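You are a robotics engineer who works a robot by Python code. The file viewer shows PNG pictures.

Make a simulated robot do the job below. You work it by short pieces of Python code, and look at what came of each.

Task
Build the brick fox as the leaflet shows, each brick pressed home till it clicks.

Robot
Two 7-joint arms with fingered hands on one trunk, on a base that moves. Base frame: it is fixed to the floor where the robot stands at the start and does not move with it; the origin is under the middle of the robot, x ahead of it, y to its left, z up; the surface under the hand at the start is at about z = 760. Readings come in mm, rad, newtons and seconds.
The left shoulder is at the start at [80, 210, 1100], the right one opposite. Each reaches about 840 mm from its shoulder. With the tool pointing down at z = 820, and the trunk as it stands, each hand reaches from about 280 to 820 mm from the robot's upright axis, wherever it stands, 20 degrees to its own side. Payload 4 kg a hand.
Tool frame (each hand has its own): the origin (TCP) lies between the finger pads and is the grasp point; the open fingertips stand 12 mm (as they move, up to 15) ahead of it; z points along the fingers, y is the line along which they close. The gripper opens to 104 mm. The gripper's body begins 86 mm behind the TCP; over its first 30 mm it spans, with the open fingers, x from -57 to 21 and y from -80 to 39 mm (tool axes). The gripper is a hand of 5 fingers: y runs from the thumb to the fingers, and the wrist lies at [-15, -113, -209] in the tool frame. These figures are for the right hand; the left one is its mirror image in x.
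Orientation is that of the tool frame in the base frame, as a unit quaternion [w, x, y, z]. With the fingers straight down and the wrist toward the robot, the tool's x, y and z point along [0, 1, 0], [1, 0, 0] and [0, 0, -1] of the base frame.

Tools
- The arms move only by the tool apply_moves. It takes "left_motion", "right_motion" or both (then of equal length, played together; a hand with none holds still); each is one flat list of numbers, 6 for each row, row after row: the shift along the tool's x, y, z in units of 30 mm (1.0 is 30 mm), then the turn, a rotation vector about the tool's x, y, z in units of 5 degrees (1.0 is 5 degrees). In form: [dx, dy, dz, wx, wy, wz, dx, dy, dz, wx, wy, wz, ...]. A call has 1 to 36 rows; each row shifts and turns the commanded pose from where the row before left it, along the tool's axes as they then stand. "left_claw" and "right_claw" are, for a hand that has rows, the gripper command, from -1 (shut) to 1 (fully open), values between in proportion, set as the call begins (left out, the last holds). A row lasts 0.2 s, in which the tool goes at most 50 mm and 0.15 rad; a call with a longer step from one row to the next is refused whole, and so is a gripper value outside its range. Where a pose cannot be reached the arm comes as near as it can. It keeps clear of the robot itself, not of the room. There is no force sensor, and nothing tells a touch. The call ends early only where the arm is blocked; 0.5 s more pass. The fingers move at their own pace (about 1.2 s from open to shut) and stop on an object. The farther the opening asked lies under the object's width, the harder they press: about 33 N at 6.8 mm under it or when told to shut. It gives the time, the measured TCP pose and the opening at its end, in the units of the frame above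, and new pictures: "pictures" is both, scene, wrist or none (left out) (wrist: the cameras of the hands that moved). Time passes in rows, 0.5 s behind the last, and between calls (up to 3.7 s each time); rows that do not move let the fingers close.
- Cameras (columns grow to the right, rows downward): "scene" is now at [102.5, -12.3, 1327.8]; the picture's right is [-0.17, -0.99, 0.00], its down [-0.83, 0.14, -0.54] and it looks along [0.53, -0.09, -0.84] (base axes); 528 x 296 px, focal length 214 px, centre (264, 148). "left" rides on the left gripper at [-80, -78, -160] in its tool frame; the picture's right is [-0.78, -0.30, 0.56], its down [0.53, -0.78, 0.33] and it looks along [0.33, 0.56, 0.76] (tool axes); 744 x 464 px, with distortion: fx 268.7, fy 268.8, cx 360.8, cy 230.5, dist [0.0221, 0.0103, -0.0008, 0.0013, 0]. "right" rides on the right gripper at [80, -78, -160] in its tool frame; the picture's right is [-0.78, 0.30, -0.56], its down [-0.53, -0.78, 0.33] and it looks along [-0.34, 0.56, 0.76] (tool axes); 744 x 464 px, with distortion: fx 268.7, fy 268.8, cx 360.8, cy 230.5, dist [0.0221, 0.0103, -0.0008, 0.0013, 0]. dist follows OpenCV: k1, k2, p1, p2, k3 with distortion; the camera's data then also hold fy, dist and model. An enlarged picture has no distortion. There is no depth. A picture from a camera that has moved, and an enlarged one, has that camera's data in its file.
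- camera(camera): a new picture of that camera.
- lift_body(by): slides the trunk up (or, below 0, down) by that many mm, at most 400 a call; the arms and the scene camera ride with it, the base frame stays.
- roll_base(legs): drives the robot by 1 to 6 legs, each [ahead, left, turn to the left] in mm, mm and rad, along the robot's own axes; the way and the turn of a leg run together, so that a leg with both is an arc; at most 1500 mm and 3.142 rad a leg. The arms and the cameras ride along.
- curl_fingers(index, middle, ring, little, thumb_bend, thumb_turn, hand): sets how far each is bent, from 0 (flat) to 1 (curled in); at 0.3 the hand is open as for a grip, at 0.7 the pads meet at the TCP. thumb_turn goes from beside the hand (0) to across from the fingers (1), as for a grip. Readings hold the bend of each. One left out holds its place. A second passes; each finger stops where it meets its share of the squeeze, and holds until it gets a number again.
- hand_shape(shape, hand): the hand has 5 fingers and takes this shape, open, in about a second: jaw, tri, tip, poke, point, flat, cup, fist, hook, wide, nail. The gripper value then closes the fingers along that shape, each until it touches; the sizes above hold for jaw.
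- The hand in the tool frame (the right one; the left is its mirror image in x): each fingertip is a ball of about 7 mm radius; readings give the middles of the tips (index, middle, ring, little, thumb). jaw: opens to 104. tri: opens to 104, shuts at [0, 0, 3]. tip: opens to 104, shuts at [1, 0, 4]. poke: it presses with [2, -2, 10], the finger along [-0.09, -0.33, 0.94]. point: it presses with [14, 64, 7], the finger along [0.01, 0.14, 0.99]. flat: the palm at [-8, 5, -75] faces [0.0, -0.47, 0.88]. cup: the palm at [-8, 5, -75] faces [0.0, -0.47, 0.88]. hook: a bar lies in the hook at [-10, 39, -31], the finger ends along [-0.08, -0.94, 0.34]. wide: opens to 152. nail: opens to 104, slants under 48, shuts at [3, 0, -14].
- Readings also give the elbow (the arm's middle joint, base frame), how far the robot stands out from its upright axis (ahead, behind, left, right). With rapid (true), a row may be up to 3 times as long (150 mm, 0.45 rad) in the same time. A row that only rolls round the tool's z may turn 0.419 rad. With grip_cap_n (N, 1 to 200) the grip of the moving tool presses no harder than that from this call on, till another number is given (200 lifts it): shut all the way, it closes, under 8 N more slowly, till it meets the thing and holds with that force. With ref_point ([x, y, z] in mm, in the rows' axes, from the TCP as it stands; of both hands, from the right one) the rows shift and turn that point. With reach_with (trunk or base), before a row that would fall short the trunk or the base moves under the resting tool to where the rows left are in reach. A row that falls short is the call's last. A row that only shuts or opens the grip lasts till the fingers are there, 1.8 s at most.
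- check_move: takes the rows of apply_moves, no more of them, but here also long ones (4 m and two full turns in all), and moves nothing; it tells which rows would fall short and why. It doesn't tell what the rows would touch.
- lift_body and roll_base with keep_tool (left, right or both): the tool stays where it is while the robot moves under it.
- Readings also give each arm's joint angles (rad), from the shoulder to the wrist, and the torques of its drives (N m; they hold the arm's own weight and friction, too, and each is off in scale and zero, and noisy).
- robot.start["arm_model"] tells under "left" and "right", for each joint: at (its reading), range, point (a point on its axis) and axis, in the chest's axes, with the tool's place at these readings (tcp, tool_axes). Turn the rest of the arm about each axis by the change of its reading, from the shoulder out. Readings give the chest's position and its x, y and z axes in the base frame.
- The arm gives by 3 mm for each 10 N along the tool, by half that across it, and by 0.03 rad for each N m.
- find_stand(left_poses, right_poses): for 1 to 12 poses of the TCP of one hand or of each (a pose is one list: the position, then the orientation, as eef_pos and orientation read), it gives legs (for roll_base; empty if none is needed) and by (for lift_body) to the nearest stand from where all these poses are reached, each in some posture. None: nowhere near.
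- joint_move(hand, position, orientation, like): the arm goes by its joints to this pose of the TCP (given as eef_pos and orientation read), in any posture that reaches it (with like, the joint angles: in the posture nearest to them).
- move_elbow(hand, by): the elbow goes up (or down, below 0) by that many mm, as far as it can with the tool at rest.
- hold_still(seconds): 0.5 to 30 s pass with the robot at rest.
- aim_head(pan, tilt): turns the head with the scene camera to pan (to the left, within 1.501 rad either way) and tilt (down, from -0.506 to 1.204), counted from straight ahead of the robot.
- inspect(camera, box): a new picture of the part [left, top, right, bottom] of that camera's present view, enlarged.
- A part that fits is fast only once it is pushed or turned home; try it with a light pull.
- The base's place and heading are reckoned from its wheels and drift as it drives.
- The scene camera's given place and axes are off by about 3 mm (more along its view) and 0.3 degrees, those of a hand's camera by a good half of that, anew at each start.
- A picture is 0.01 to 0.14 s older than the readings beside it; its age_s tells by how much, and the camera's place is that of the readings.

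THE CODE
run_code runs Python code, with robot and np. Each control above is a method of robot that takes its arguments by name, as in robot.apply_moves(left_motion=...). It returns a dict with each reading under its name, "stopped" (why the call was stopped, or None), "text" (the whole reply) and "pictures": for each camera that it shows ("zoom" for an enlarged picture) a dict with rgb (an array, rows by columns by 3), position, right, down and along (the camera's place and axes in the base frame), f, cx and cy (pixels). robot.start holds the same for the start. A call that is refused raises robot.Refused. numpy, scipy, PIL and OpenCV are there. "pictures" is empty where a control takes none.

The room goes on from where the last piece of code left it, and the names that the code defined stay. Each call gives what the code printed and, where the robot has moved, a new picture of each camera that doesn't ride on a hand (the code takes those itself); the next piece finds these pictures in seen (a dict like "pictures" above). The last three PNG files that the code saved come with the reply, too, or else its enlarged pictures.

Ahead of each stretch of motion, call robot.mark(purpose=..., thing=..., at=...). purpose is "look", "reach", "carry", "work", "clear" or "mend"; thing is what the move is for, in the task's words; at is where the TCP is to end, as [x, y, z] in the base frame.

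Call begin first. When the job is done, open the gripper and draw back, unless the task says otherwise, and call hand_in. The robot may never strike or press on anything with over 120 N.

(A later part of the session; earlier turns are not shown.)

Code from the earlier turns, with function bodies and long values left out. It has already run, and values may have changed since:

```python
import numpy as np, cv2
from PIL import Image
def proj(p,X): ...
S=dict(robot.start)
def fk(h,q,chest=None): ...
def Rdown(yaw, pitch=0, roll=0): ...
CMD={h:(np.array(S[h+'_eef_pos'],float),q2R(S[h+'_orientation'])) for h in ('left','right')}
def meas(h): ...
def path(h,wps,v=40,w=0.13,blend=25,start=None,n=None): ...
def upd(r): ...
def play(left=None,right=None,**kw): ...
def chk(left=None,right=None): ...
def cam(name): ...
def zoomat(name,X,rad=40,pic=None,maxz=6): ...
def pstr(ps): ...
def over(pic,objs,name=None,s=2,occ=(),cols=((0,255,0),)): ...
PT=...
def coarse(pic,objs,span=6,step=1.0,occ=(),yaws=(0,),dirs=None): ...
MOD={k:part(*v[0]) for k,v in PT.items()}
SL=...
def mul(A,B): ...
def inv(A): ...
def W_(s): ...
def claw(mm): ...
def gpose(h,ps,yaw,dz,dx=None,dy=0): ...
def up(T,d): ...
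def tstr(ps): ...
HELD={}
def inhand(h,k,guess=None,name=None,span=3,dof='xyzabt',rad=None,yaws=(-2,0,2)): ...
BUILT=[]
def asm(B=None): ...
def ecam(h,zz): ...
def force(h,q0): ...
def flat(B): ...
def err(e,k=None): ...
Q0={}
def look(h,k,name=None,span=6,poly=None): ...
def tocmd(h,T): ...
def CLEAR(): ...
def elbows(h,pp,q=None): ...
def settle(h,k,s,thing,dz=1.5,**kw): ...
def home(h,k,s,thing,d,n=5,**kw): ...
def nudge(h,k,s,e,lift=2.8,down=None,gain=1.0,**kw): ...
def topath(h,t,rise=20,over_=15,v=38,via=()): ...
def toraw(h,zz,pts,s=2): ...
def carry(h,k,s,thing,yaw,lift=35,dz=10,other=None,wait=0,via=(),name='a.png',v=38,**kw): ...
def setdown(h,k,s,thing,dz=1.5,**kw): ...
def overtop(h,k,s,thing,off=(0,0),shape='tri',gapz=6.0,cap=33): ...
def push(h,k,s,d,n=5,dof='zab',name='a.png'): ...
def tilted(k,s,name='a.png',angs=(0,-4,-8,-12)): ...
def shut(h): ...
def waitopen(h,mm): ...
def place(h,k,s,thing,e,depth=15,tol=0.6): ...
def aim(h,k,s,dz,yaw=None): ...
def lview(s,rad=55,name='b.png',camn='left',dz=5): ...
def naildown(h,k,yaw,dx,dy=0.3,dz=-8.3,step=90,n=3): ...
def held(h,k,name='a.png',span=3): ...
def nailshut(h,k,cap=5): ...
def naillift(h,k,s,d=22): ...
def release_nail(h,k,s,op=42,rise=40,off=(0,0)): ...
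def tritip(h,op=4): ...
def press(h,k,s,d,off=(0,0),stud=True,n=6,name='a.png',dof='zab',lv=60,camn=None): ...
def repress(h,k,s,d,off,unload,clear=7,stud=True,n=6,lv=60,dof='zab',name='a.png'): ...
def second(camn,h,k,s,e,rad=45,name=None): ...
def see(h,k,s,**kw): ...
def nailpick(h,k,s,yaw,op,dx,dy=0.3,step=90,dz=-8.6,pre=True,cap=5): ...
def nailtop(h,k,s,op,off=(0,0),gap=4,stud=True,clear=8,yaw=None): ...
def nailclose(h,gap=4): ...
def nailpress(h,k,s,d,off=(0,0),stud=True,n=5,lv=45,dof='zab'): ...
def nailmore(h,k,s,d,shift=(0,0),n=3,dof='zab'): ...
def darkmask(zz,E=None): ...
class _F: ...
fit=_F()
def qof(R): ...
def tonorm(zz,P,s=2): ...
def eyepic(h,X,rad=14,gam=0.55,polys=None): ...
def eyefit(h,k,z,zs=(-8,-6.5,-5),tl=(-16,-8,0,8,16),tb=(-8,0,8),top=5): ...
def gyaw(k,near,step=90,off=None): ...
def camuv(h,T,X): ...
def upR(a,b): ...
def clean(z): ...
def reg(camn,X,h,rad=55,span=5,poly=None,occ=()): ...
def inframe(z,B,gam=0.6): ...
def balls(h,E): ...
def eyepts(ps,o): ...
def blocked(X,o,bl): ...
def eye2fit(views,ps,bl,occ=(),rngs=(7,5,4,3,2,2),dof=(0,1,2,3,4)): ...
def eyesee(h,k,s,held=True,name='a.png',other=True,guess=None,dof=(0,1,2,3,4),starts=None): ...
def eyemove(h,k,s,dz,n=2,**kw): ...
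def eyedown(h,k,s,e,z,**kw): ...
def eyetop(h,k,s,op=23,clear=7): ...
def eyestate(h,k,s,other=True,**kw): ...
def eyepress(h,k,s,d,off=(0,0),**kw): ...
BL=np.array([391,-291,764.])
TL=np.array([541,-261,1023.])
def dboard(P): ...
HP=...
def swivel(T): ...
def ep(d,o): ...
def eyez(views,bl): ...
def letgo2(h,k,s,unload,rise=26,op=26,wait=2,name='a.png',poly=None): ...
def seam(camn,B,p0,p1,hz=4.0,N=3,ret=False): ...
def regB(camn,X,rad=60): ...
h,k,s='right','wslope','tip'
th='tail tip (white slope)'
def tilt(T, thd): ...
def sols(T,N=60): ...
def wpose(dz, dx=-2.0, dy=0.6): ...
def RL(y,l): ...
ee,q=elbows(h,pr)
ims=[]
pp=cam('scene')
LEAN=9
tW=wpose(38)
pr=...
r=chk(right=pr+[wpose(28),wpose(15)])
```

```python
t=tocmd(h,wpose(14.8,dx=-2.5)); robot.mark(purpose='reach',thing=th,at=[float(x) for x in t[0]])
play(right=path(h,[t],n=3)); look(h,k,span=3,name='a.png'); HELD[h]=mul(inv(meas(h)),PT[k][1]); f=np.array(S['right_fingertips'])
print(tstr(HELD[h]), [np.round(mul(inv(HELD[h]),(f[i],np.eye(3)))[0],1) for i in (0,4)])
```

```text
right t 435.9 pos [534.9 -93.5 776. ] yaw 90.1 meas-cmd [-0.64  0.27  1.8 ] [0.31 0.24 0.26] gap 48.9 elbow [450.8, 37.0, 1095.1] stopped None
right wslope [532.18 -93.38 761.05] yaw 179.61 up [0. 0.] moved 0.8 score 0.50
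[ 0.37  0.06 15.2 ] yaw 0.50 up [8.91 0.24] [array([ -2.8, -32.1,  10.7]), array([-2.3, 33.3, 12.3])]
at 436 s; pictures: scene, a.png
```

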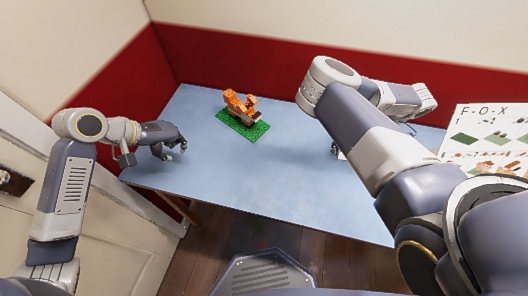

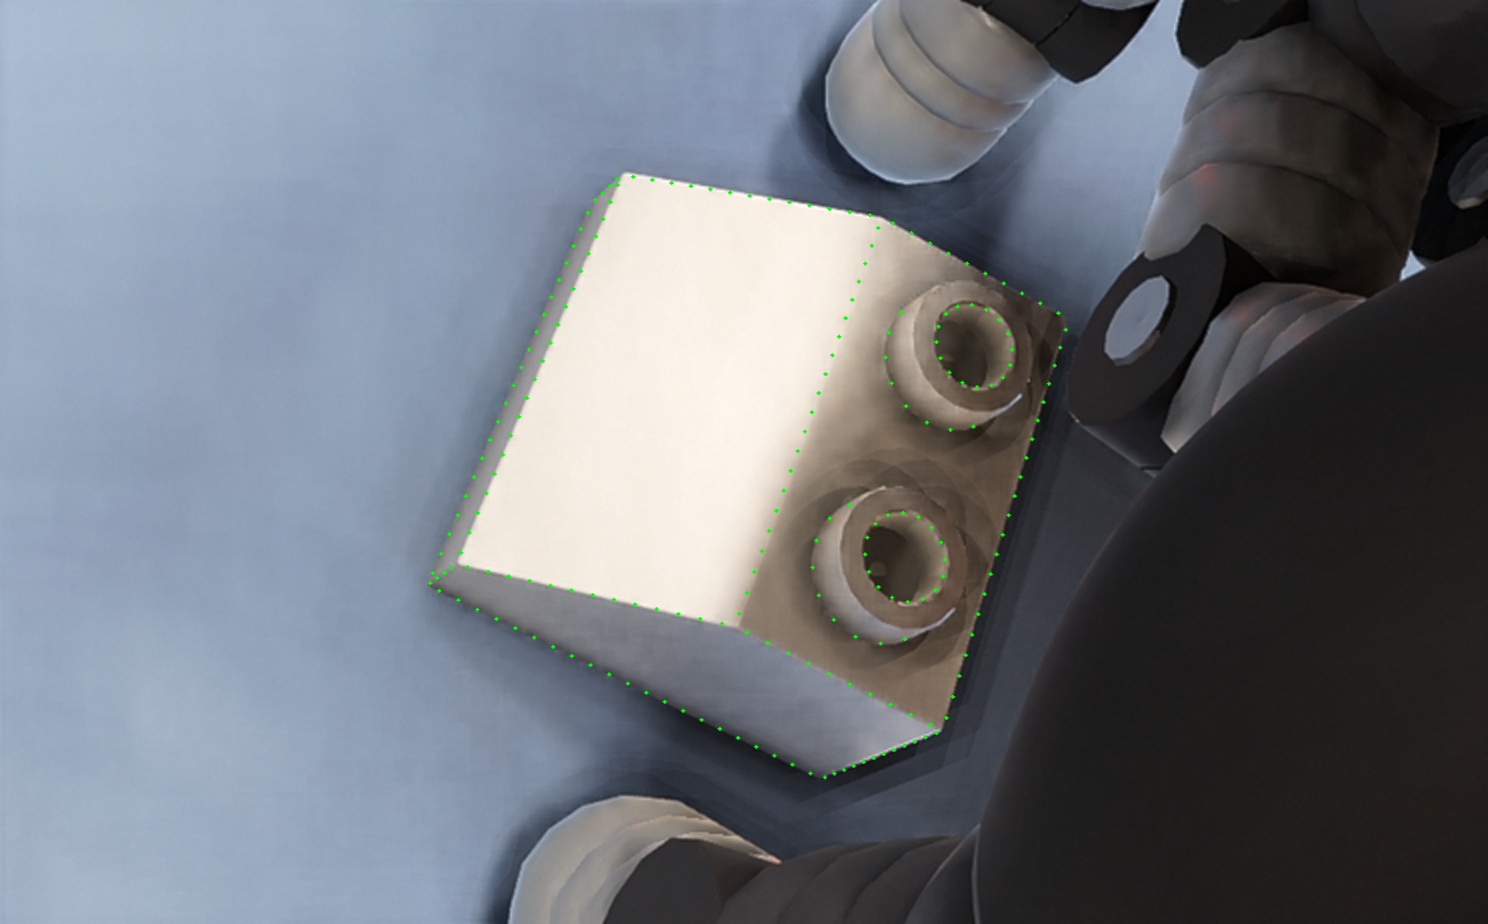

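```python
play(right=[CMD[h]]*5,right_claw=-1,grip_cap_n=23); inhand(h,k,name='a.png'); f=np.array(S['right_fingertips']); print(f[0],f[4],[np.round(mul(inv(HELD[h]),(f[i],np.eye(3)))[0],1) for i in (0,4)])
```

```text
right t 438.3 pos [534.9 -93.6 776.2] yaw 90.0 meas-cmd [-0.64  0.17  2.  ] [0.3  0.24 0.14] gap 22.9 elbow [450.8, 37.0, 1095.1] stopped None
right wslope in tool [ 0.11 -0.86 15.39] yaw 0.97 up [8.36 0.56] score 0.46
[-0.5 19.6  3.9] [  0.6 -21.2   2.7] [array([ -1.9, -20.4,  11.5]), array([-1.7, 20.4, 12.4])]
at 438 s; pictures: scene, a.png
```

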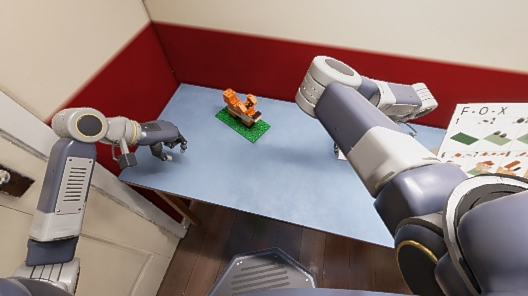

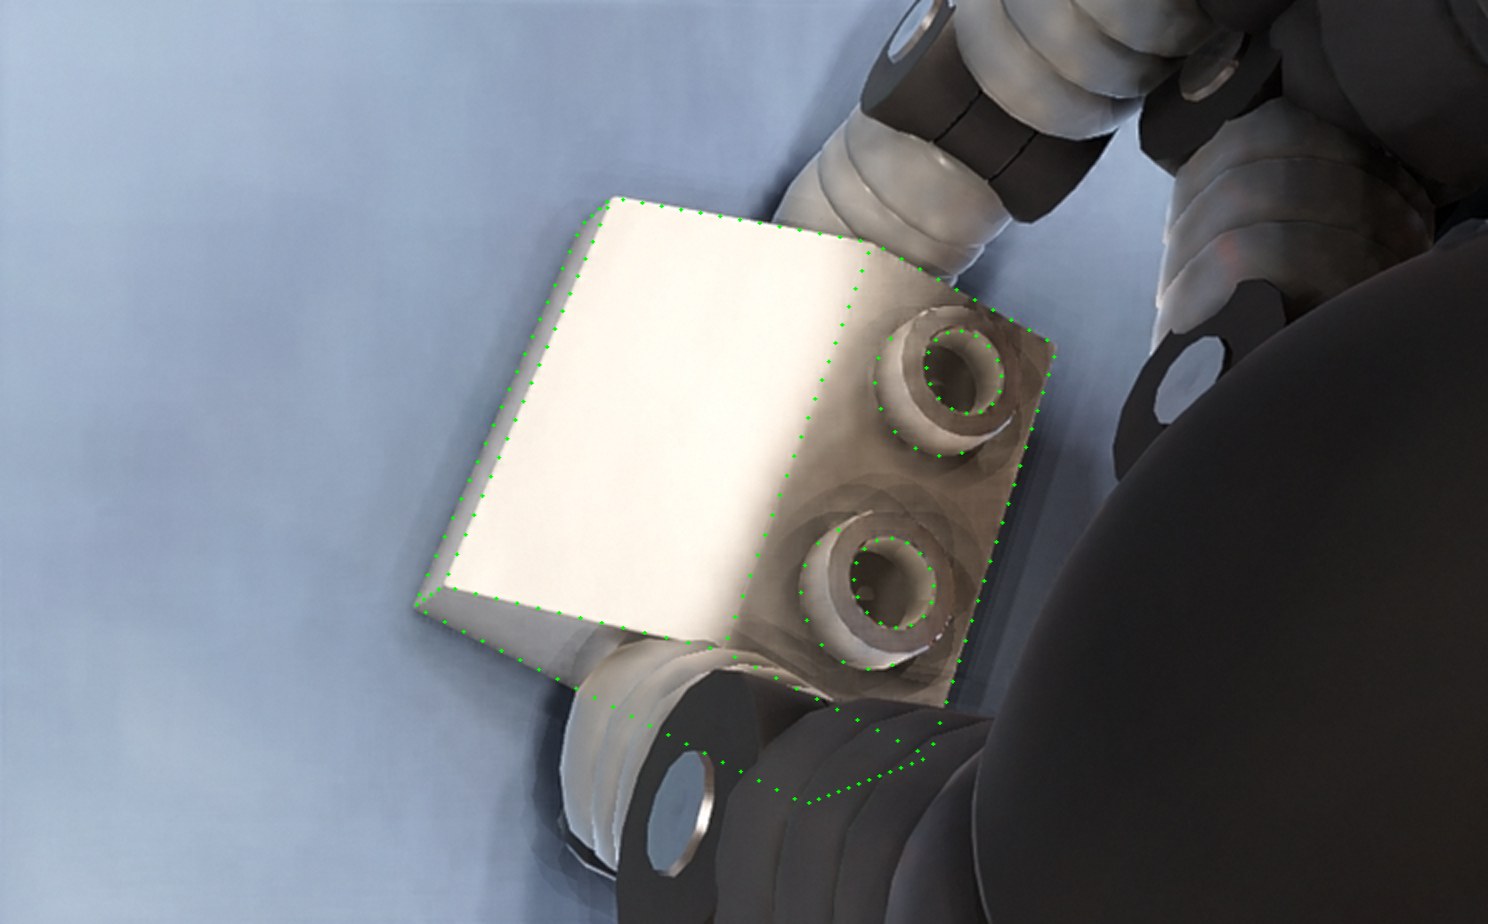

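```python
t=aim(h,k,s,10); c=CMD[h]; print(pstr(t),CLEAR())
pr=path(h,[(c[0]+[0,5,28],c[1]),(np.array([536,-50,840.]),RL(78,LEAN)),(np.array([548,130,908.]),RL(20,LEAN)),(np.array([596,280,920.]),RL(-22,LEAN)),(np.r_[t[0][:2]+[-4,0],912],t[1]),t],v=44,blend=18)
print([int(dboard(p+HP@R.T).min()) for p,R in pr]); print(np.round([mul(inv(PT['base'][1]),mul(T,HELD[h]))[0] for T in pr[-9:]])); r=chk(right=pr)
if 'short' not in r['text']:
    robot.mark(purpose='carry',thing=th,at=[float(x) for x in t[0]]); play(right=pr); e=see(h,k,s); e2=second('left',h,k,s,e,name='b.png')
```

```text
[644.52 303.7  892.42] yaw 60.99 up [4.07 7.08] 886.2164230052795
[76, 80, 98, 119, 144, 172, 202, 226, 249, 274, 302, 334, 367, 401, 422, 440, 460, 480, 482]
[[147.   1. 133.]
 [121.  -5. 135.]
 [ 94. -10. 137.]
 [ 67. -16. 139.]
 [ 41. -21. 141.]
 [ 14. -27. 143.]
 [-16. -22. 142.]
 [-46.  -2. 130.]
 [-48.   1. 117.]]
right hand would fall short: row 14 (row 14: the arm would meet the robot's body; short by 27.0 mm and 0.122 rad; another posture of the arm reaches the last pose; with reach_with the robot looks for a place from which the rows are in reach)
right fingertips at the last pose, as now bent (base frame): [[661.0, 295.0, 889.0], [633.0, 291.0, 948.0], [622.0, 277.0, 953.0], [616.0, 267.0, 956.0], [626.0, 314.0, 890.0]]
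at 438 s; pictures: scene
```

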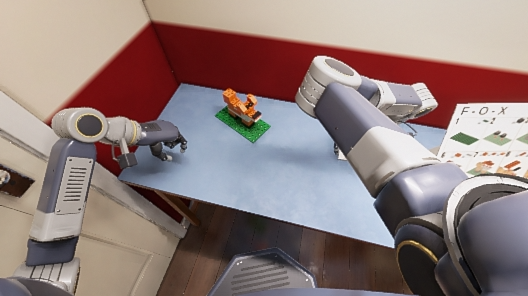

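```python
for via in ([(590,130,915),(632,262,922)],[(620,130,915),(650,255,922)],[(650,120,915),(670,250,922)]):
    pr=path(h,[(c[0]+[0,5,28],c[1]),(np.array([545,-48,842.]),RL(78,LEAN)),(np.array(via[0],float),RL(20,LEAN)),(np.array(via[1],float),RL(-20,LEAN)),(np.r_[t[0][:2]+[0,-3],912],t[1]),t],v=44,blend=18)
    r=chk(right=pr)
    if 'short' not in r['text']: break
print(via,[int(dboard(p+HP@R.T).min()) for p,R in pr]); print(np.round([mul(inv(PT['base'][1]),mul(T,HELD[h]))[0] for T in pr[-10:]])); print(np.round(elbows(h,pr)[0]))
```

```text
every row is in reach
right fingertips at the last pose, as now bent (base frame): [[661.0, 295.0, 890.0], [634.0, 291.0, 949.0], [622.0, 277.0, 953.0], [617.0, 267.0, 957.0], [626.0, 314.0, 890.0]]
[(590, 130, 915), (632, 262, 922)] [76, 82, 102, 122, 144, 170, 198, 226, 247, 271, 297, 325, 356, 387, 420, 437, 457, 479, 482]
[[153.  44. 131.]
 [130.  38. 139.]
 [106.  33. 141.]
 [ 82.  28. 142.]
 [ 57.  23. 143.]
 [ 33.  18. 145.]
 [  8.  13. 146.]
 [-19.   7. 143.]
 [-45.   2. 130.]
 [-48.   1. 117.]]
[[ 448.   44. 1105.]
 [ 440.   62. 1128.]
 [ 428.   80. 1149.]
 [ 415.   96. 1163.]
 [ 398.  113. 1176.]
 [ 379.  128. 1189.]
 [ 357.  143. 1200.]
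 [ 332.  157. 1210.]
 [ 306.  168. 1219.]
 [ 280.  177. 1225.]
 [ 255.  183. 1229.]
 [ 236.  189. 1225.]
 [ 221.  194. 1215.]
 [ 209.  201. 1193.]
 [ 203.  205. 1167.]
 [ 207.  206. 1143.]
 [ 221.  205. 1124.]
 [ 246.  199. 1109.]
 [ 248.  198. 1102.]]
at 438 s; pictures: scene
```

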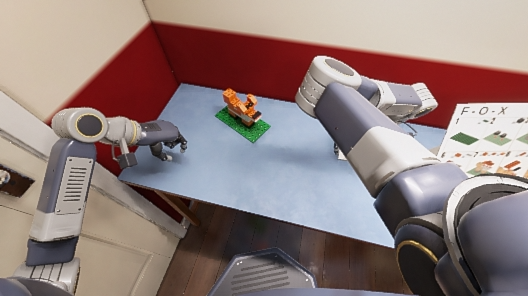

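```python
robot.mark(purpose='carry',thing=th,at=[float(x) for x in t[0]]); play(right=pr); e=see(h,k,s); e2=second('left',h,k,s,e,name='b.png')
```

```text
right t 442.6 pos [644.2 304.9 892.5] yaw -28.8 meas-cmd [-0.32  1.2   0.08] [-0.2   0.02  0.22] gap 22.8 elbow [246.8, 195.1, 1095.1] stopped None
base [618.54 264.61 759.97] yaw -119.89 up [ 0.22 -0.2 ] score 0.56
wslope in tool [-0.65 -1.17 15.65] yaw -0.63 up [8.94 1.32] score 0.57
wslope rel. to slot [ 1.37 -0.43  8.08] yaw 1.68 up [ 1.07 -0.81]
left base 0.53 wslope [-0.12  6.41 10.67] yaw 2.12 up [ 1.08 -0.8 ] 0.40
at 443 s; pictures: scene, a.png, b.png
```

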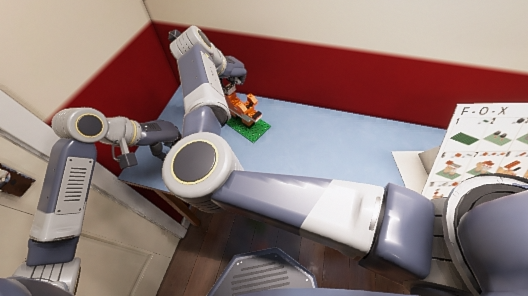

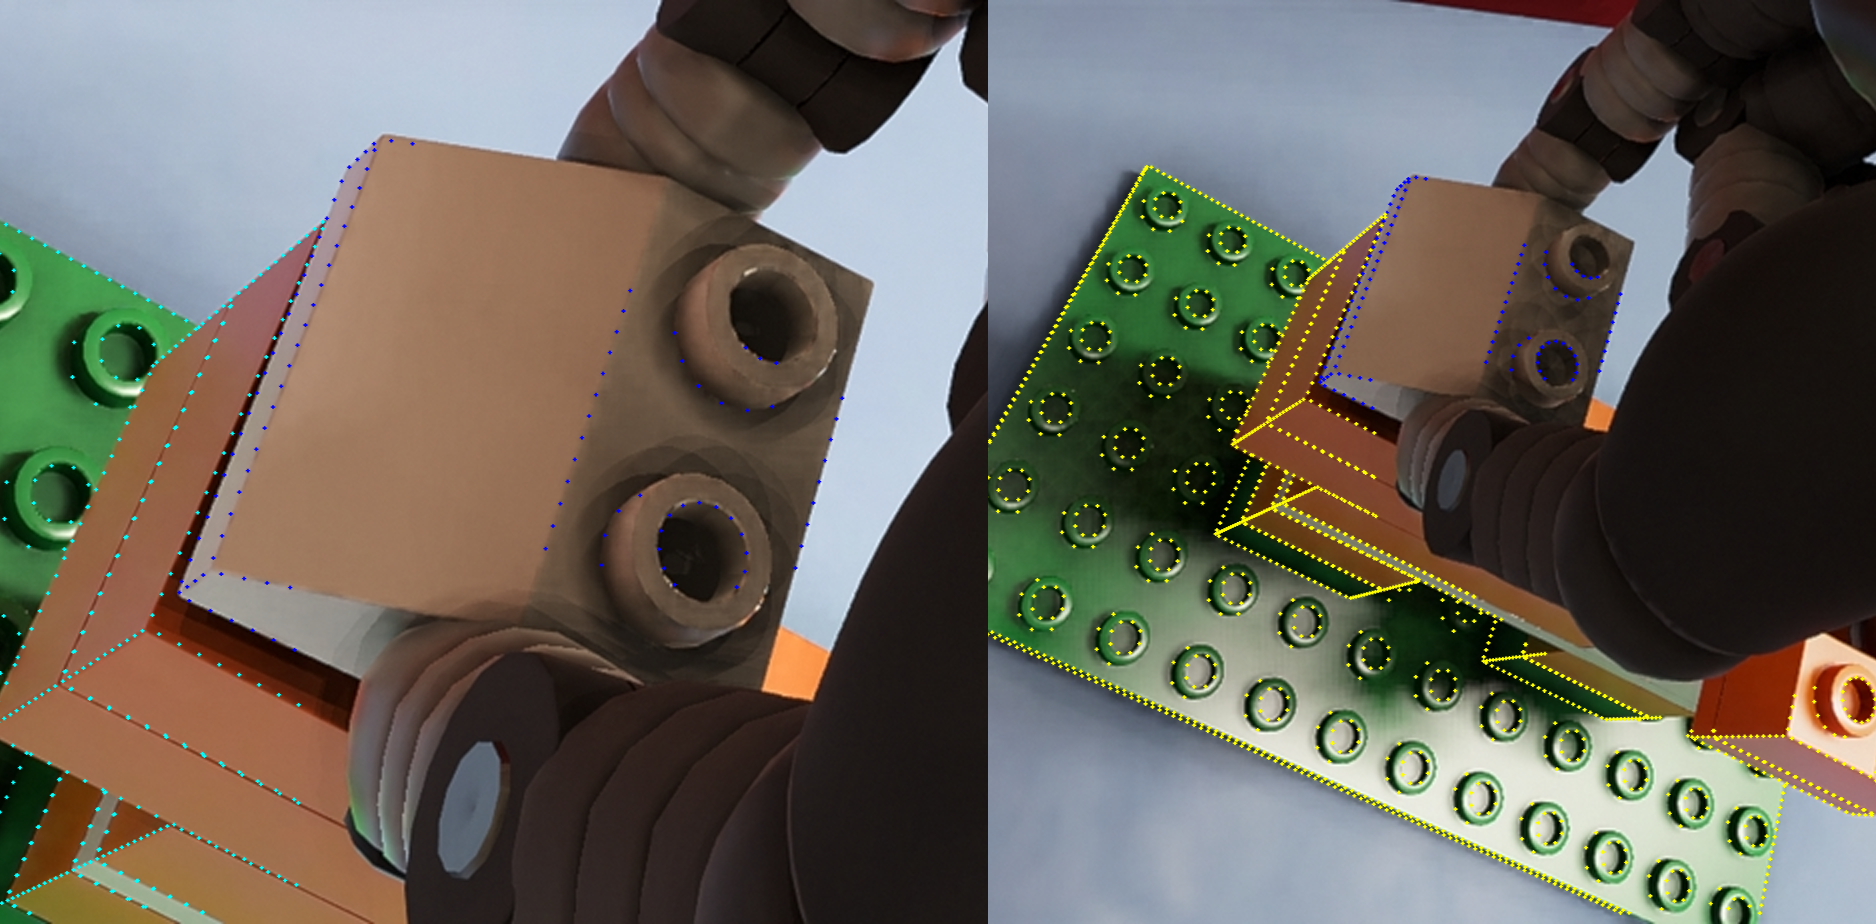

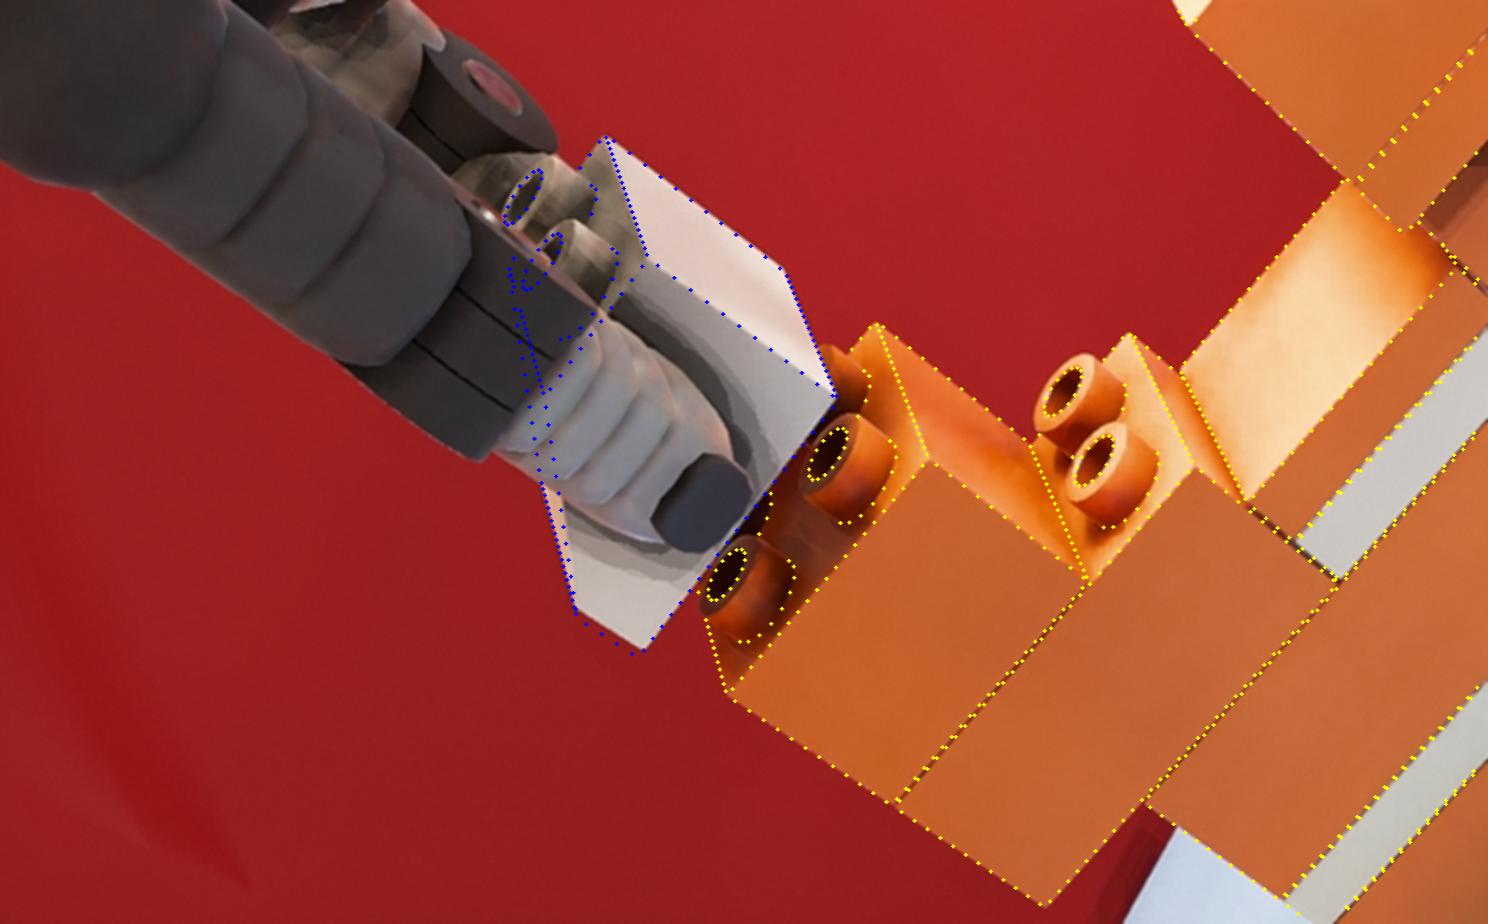

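```python
def both(h,k,s,e,name='b.png',dof='xyzabt'):
    T=W_(s); B=PT['base'][1]; v1=inframe(see.zn,B,gam=1.0); pp=cam('left'); zz=ecam('left',zoomat('left',T[0]+[0,0,-8],48,pp)); occ=[(MOD[k],mul(T,e))]
    A=coarse(zz,asm(flat(B)),7,0.5,occ=occ,yaws=(-1,0,1)); occ=[(MOD[k],mul(mul(A[0][1],SL[s]),e))]
    A=fit(zz,A,'xyzt',rngs=(4,3,2),occ=occ,verbose=False,pivot=T[0]); A=fit(zz,A,'xyzabt',rngs=(3,2,2),occ=occ,verbose=False,pivot=T[0]); v2=inframe(zz,A[0][1],gam=1.0)
    A0=[(MOD[kk],SL[ss]) for kk,ss in BUILT if ss!=s]
    o=fit([v1,v2],[(MOD[k],mul(SL[s],e))],dof,rngs=(6,5,4,3,2,2),occ=A0,verbose=False); e2=mul(inv(SL[s]),o[0][1]); print('both',pstr(e2),'%.2f'%fit.score)
    if name: Image.fromarray(np.hstack([over(v,o+A0,cols=[(0,0,255)]+[(255,255,0)]*30,s=2)[:,250:-250] for v in (v1,v2)])).save(name)
    HELD[h]=mul(inv(meas(h)),mul(T,e2)); return e2
e=both(h,k,s,e); print(tstr(HELD[h]))
```

```text
both [ 1.34 -0.48  8.49] yaw 1.77 up [ 1.94 -0.11] 0.38
[-0.62 -1.12 15.23] yaw -0.72 up [9.81 0.64]
at 443 s; pictures: b.png
```

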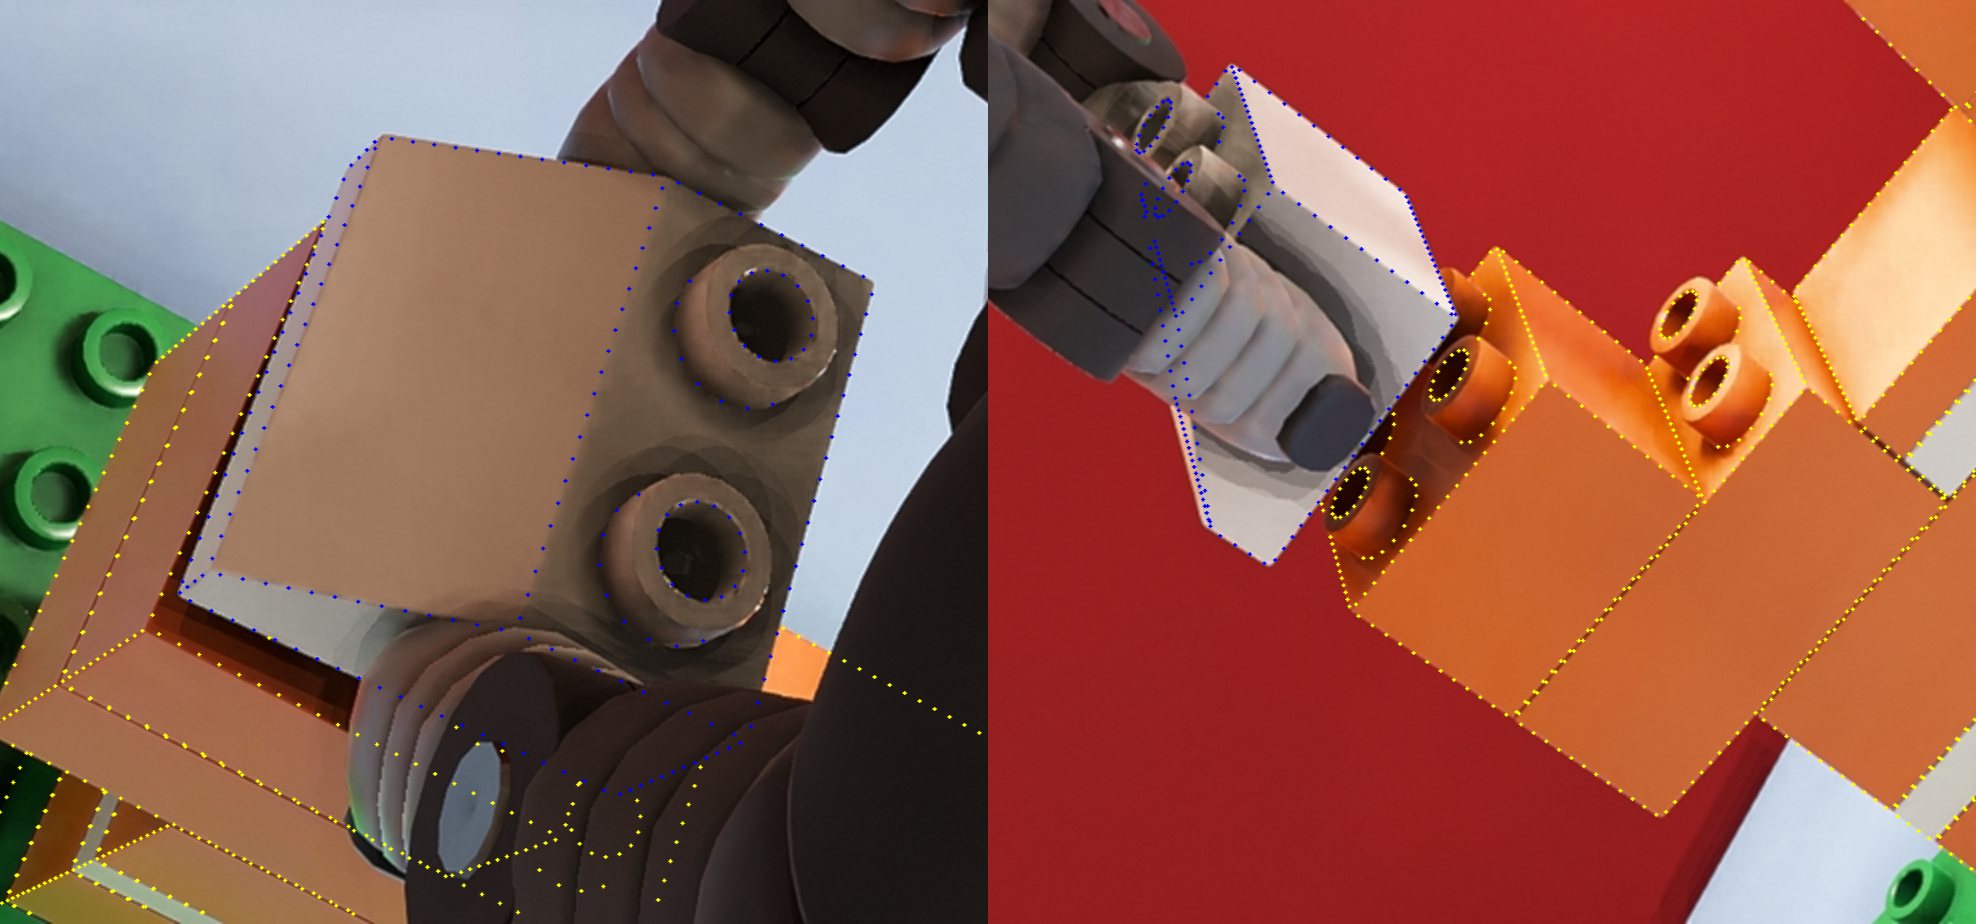

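```python
t=aim(h,k,s,5.0); robot.mark(purpose='carry',thing=th,at=[float(x) for x in t[0]]); play(right=[up(t,1.8),t]); e=see(h,k,s,span=3,name=None); e=both(h,k,s,e)
```

```text
right t 443.9 pos [644.3 302.9 889.8] yaw -30.6 meas-cmd [1.23 0.54 0.93] [-0.15 -0.13  0.24] gap 22.8 elbow [241.6, 197.3, 1094.7] stopped None
base [619.53 264.09 760.98] yaw -119.79 up [ 0.18 -0.04] score 0.56
wslope in tool [-0.59 -1.21 15.48] yaw -0.68 up [9.13 1.2 ] score 0.58
wslope rel. to slot [ 0.01 -0.81  4.71] yaw -0.11 up [-0.94 -0.56]
both [-0.05 -0.92  4.95] yaw 0.10 up [-0.33  0.09] 0.38
at 444 s; pictures: scene, b.png
```

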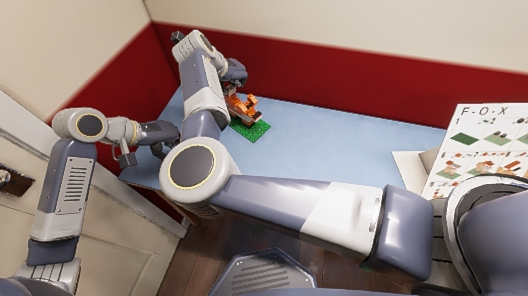

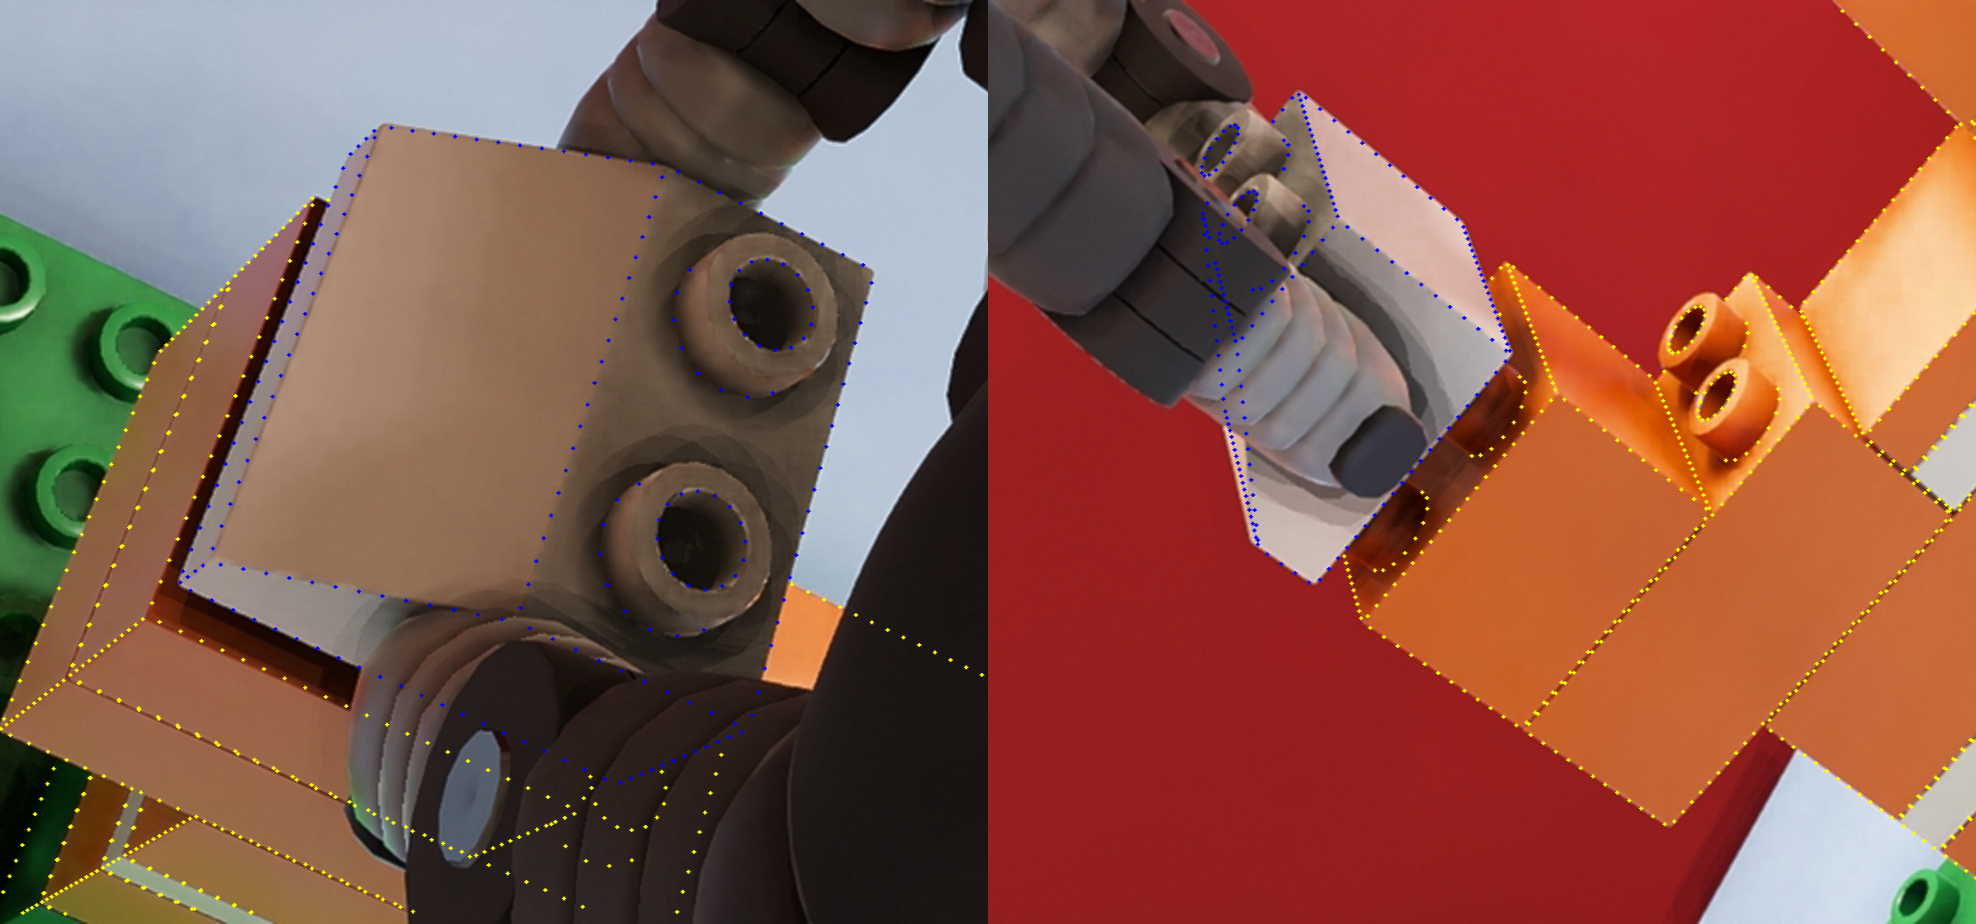

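```python
OFF=np.array([0,-0.25,0.]); t=aim(h,k,s,1.5); OFF=np.zeros(3); z0=CMD[h][0][2]-t[0][2]; Q0[h]=np.array(S[h+'_joint torques']); robot.mark(purpose='carry',thing=th,at=[float(x) for x in t[0]])
play(right=[up(t,z0),up(t,z0*0.8),up(t,z0*0.4),t]); print('force',force(h,Q0[h])); e=see(h,k,s,span=3,name=None); e=both(h,k,s,e)
```

```text
right t 444.9 pos [642.5 302.8 887.3] yaw -31.1 meas-cmd [ 0.36 -0.25  1.87] [ 0.   -0.14 -0.17] gap 22.9 elbow [238.8, 199.0, 1092.7] stopped None
force (array([-1.22, -0.04,  6.18]), np.float64(5.4))
base [619.51 263.97 759.66] yaw -119.94 up [ 0.17 -0.1 ] score 0.55
wslope in tool [-0.51 -1.19 15.09] yaw -0.68 up [9.17 0.84] score 0.55
wslope rel. to slot [-0.77  0.91  3.88] yaw -0.46 up [-0.65 -0.34]
both [-0.86  0.77  4.11] yaw -0.30 up [0.09 0.32] 0.37
at 445 s; pictures: scene, b.png
```

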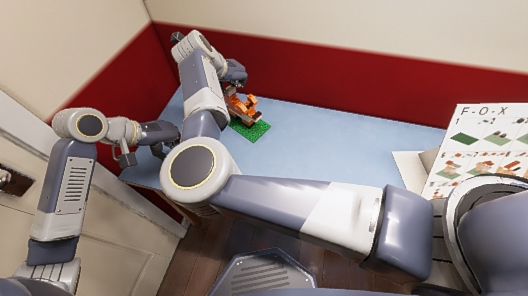

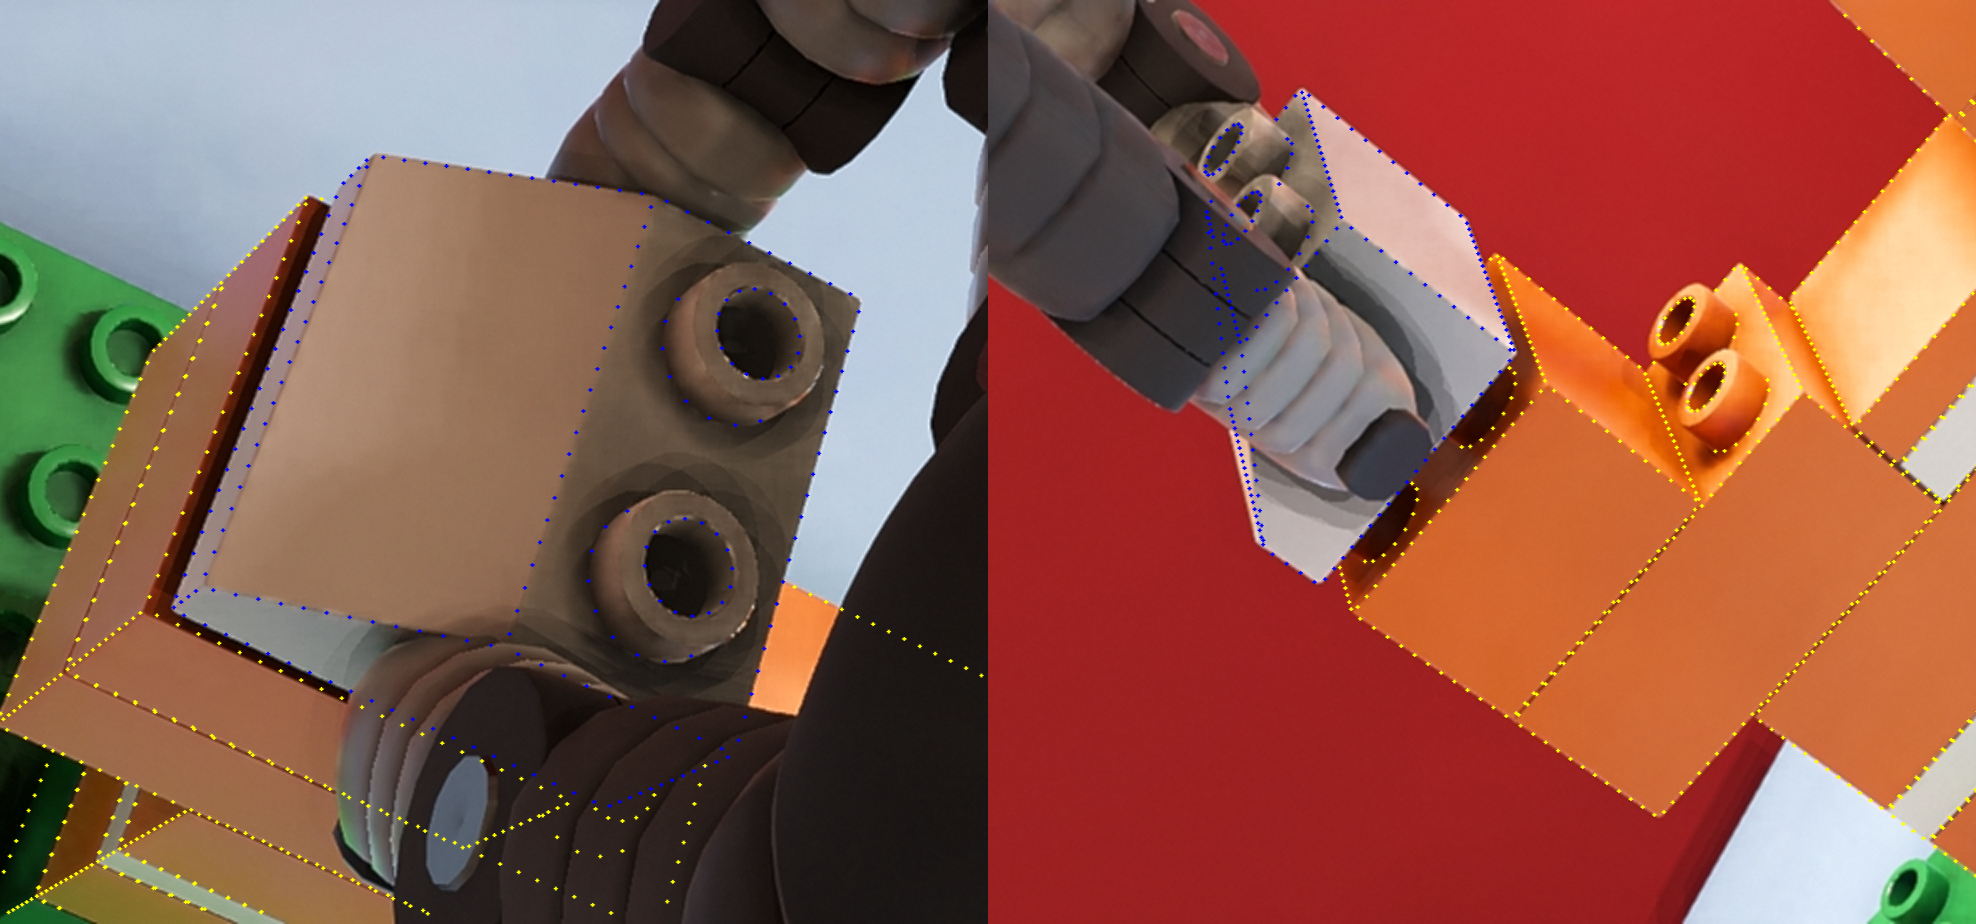

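```python
e=nudge(h,k,s,e,lift=2.6,down=2.6,gain=0.9,name=None); e=both(h,k,s,e)
```

```text
right t 446.0 pos [642.6 302.8 887.1] yaw -30.6 meas-cmd [-0.54 -0.58  1.67] [-0.12 -0.23  0.07] gap 22.8 elbow [239.3, 194.7, 1092.0] stopped None
force (array([-0.54,  1.18,  5.55]), np.float64(5.4))
base [619.64 263.86 759.5 ] yaw -119.96 up [ 0.08 -0.11] score 0.56
wslope in tool [-0.05 -1.32 15.18] yaw 1.04 up [9.86 0.74] score 0.58
wslope rel. to slot [-0.14  0.97  3.78] yaw -1.64 up [ 0.17 -0.19]
both [-0.22  0.8   3.97] yaw -1.51 up [0.77 0.54] 0.39
at 446 s; pictures: scene, b.png
```

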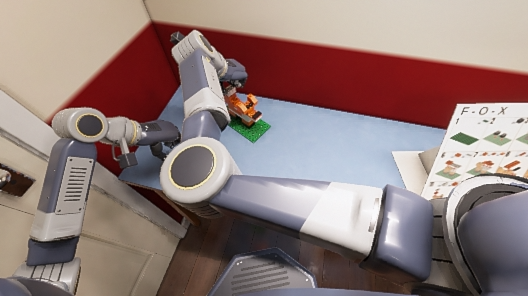

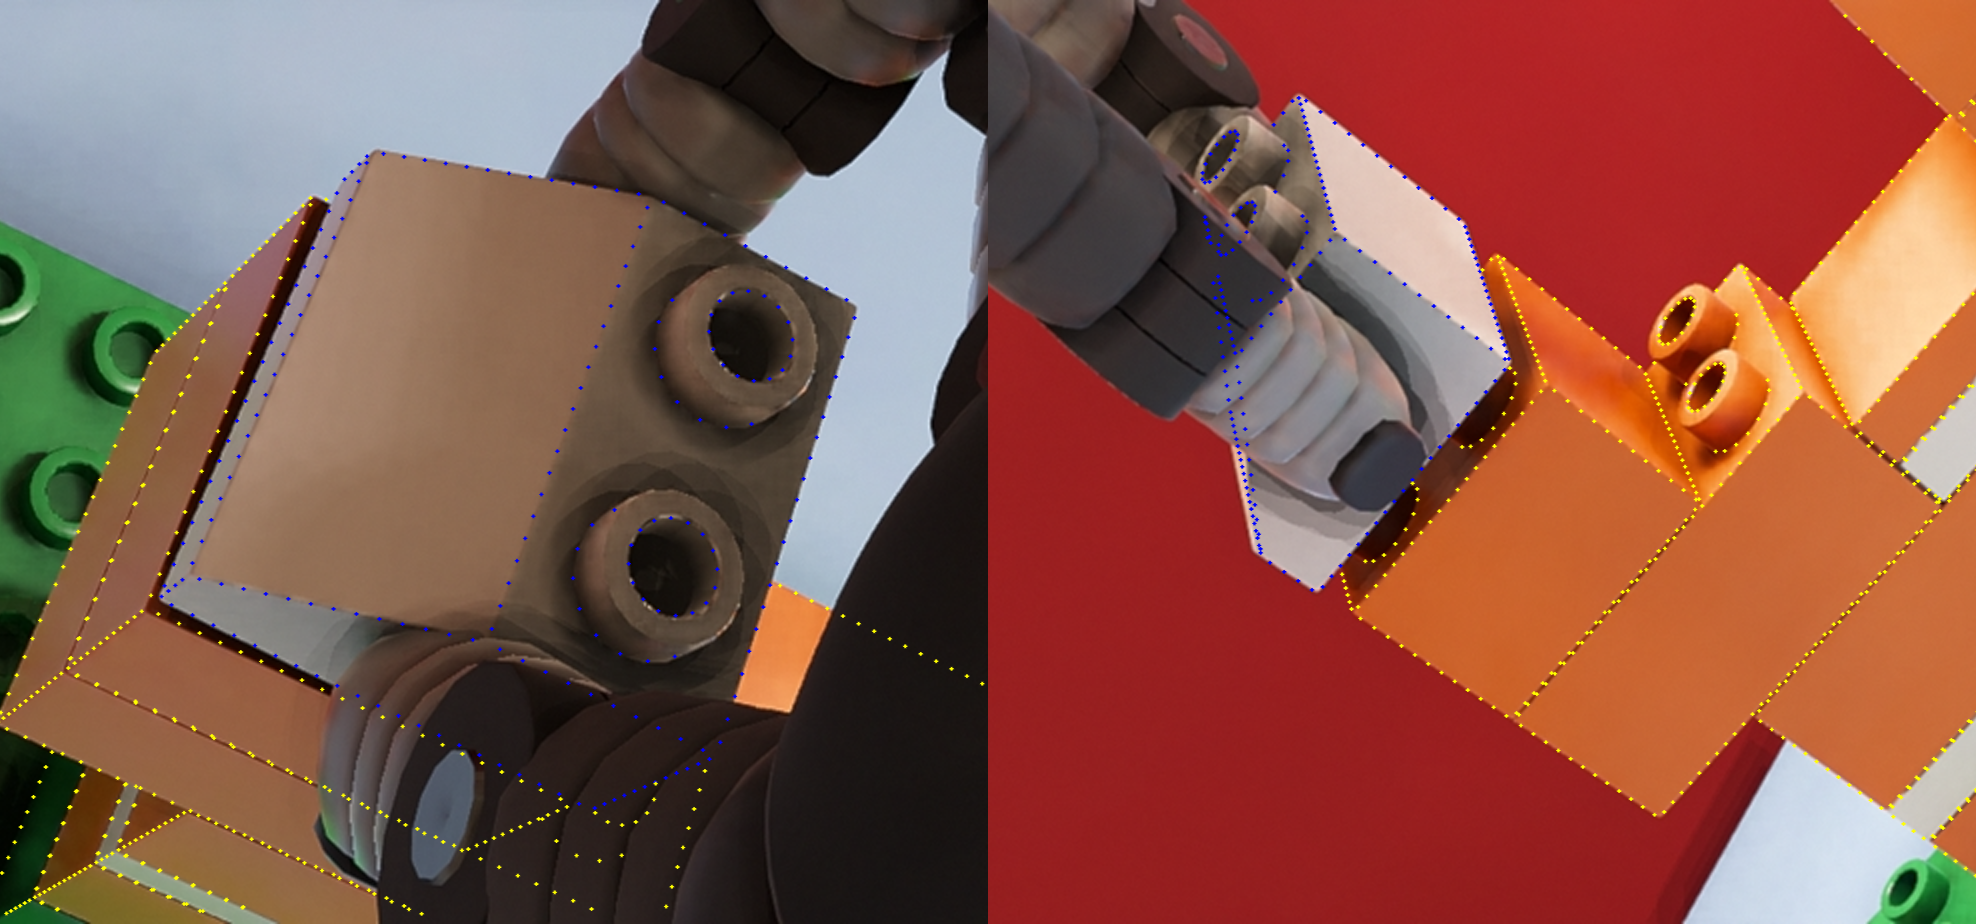

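```python
e=nudge(h,k,s,e,lift=3.0,down=3.0,gain=0.95,name=None); e=both(h,k,s,e)
```

```text
right t 447.1 pos [644.1 303.4 886.9] yaw -29.5 meas-cmd [0.13 0.22 1.48] [-0.13 -0.15 -0.34] gap 22.5 elbow [241.8, 197.9, 1090.2] stopped None
force (array([-0.74,  0.93,  2.85]), np.float64(2.6))
base [620.19 264.62 759.91] yaw -119.80 up [ 0.13 -0.15] score 0.56
wslope in tool [-0.19 -1.39 15.36] yaw 0.09 up [8.39 1.33] score 0.56
wslope rel. to slot [0.07 0.19 2.96] yaw 0.18 up [-1.25 -0.78]
both [0.08 0.12 3.37] yaw 0.36 up [-0.7   0.03] 0.36
at 447 s; pictures: scene, b.png
```

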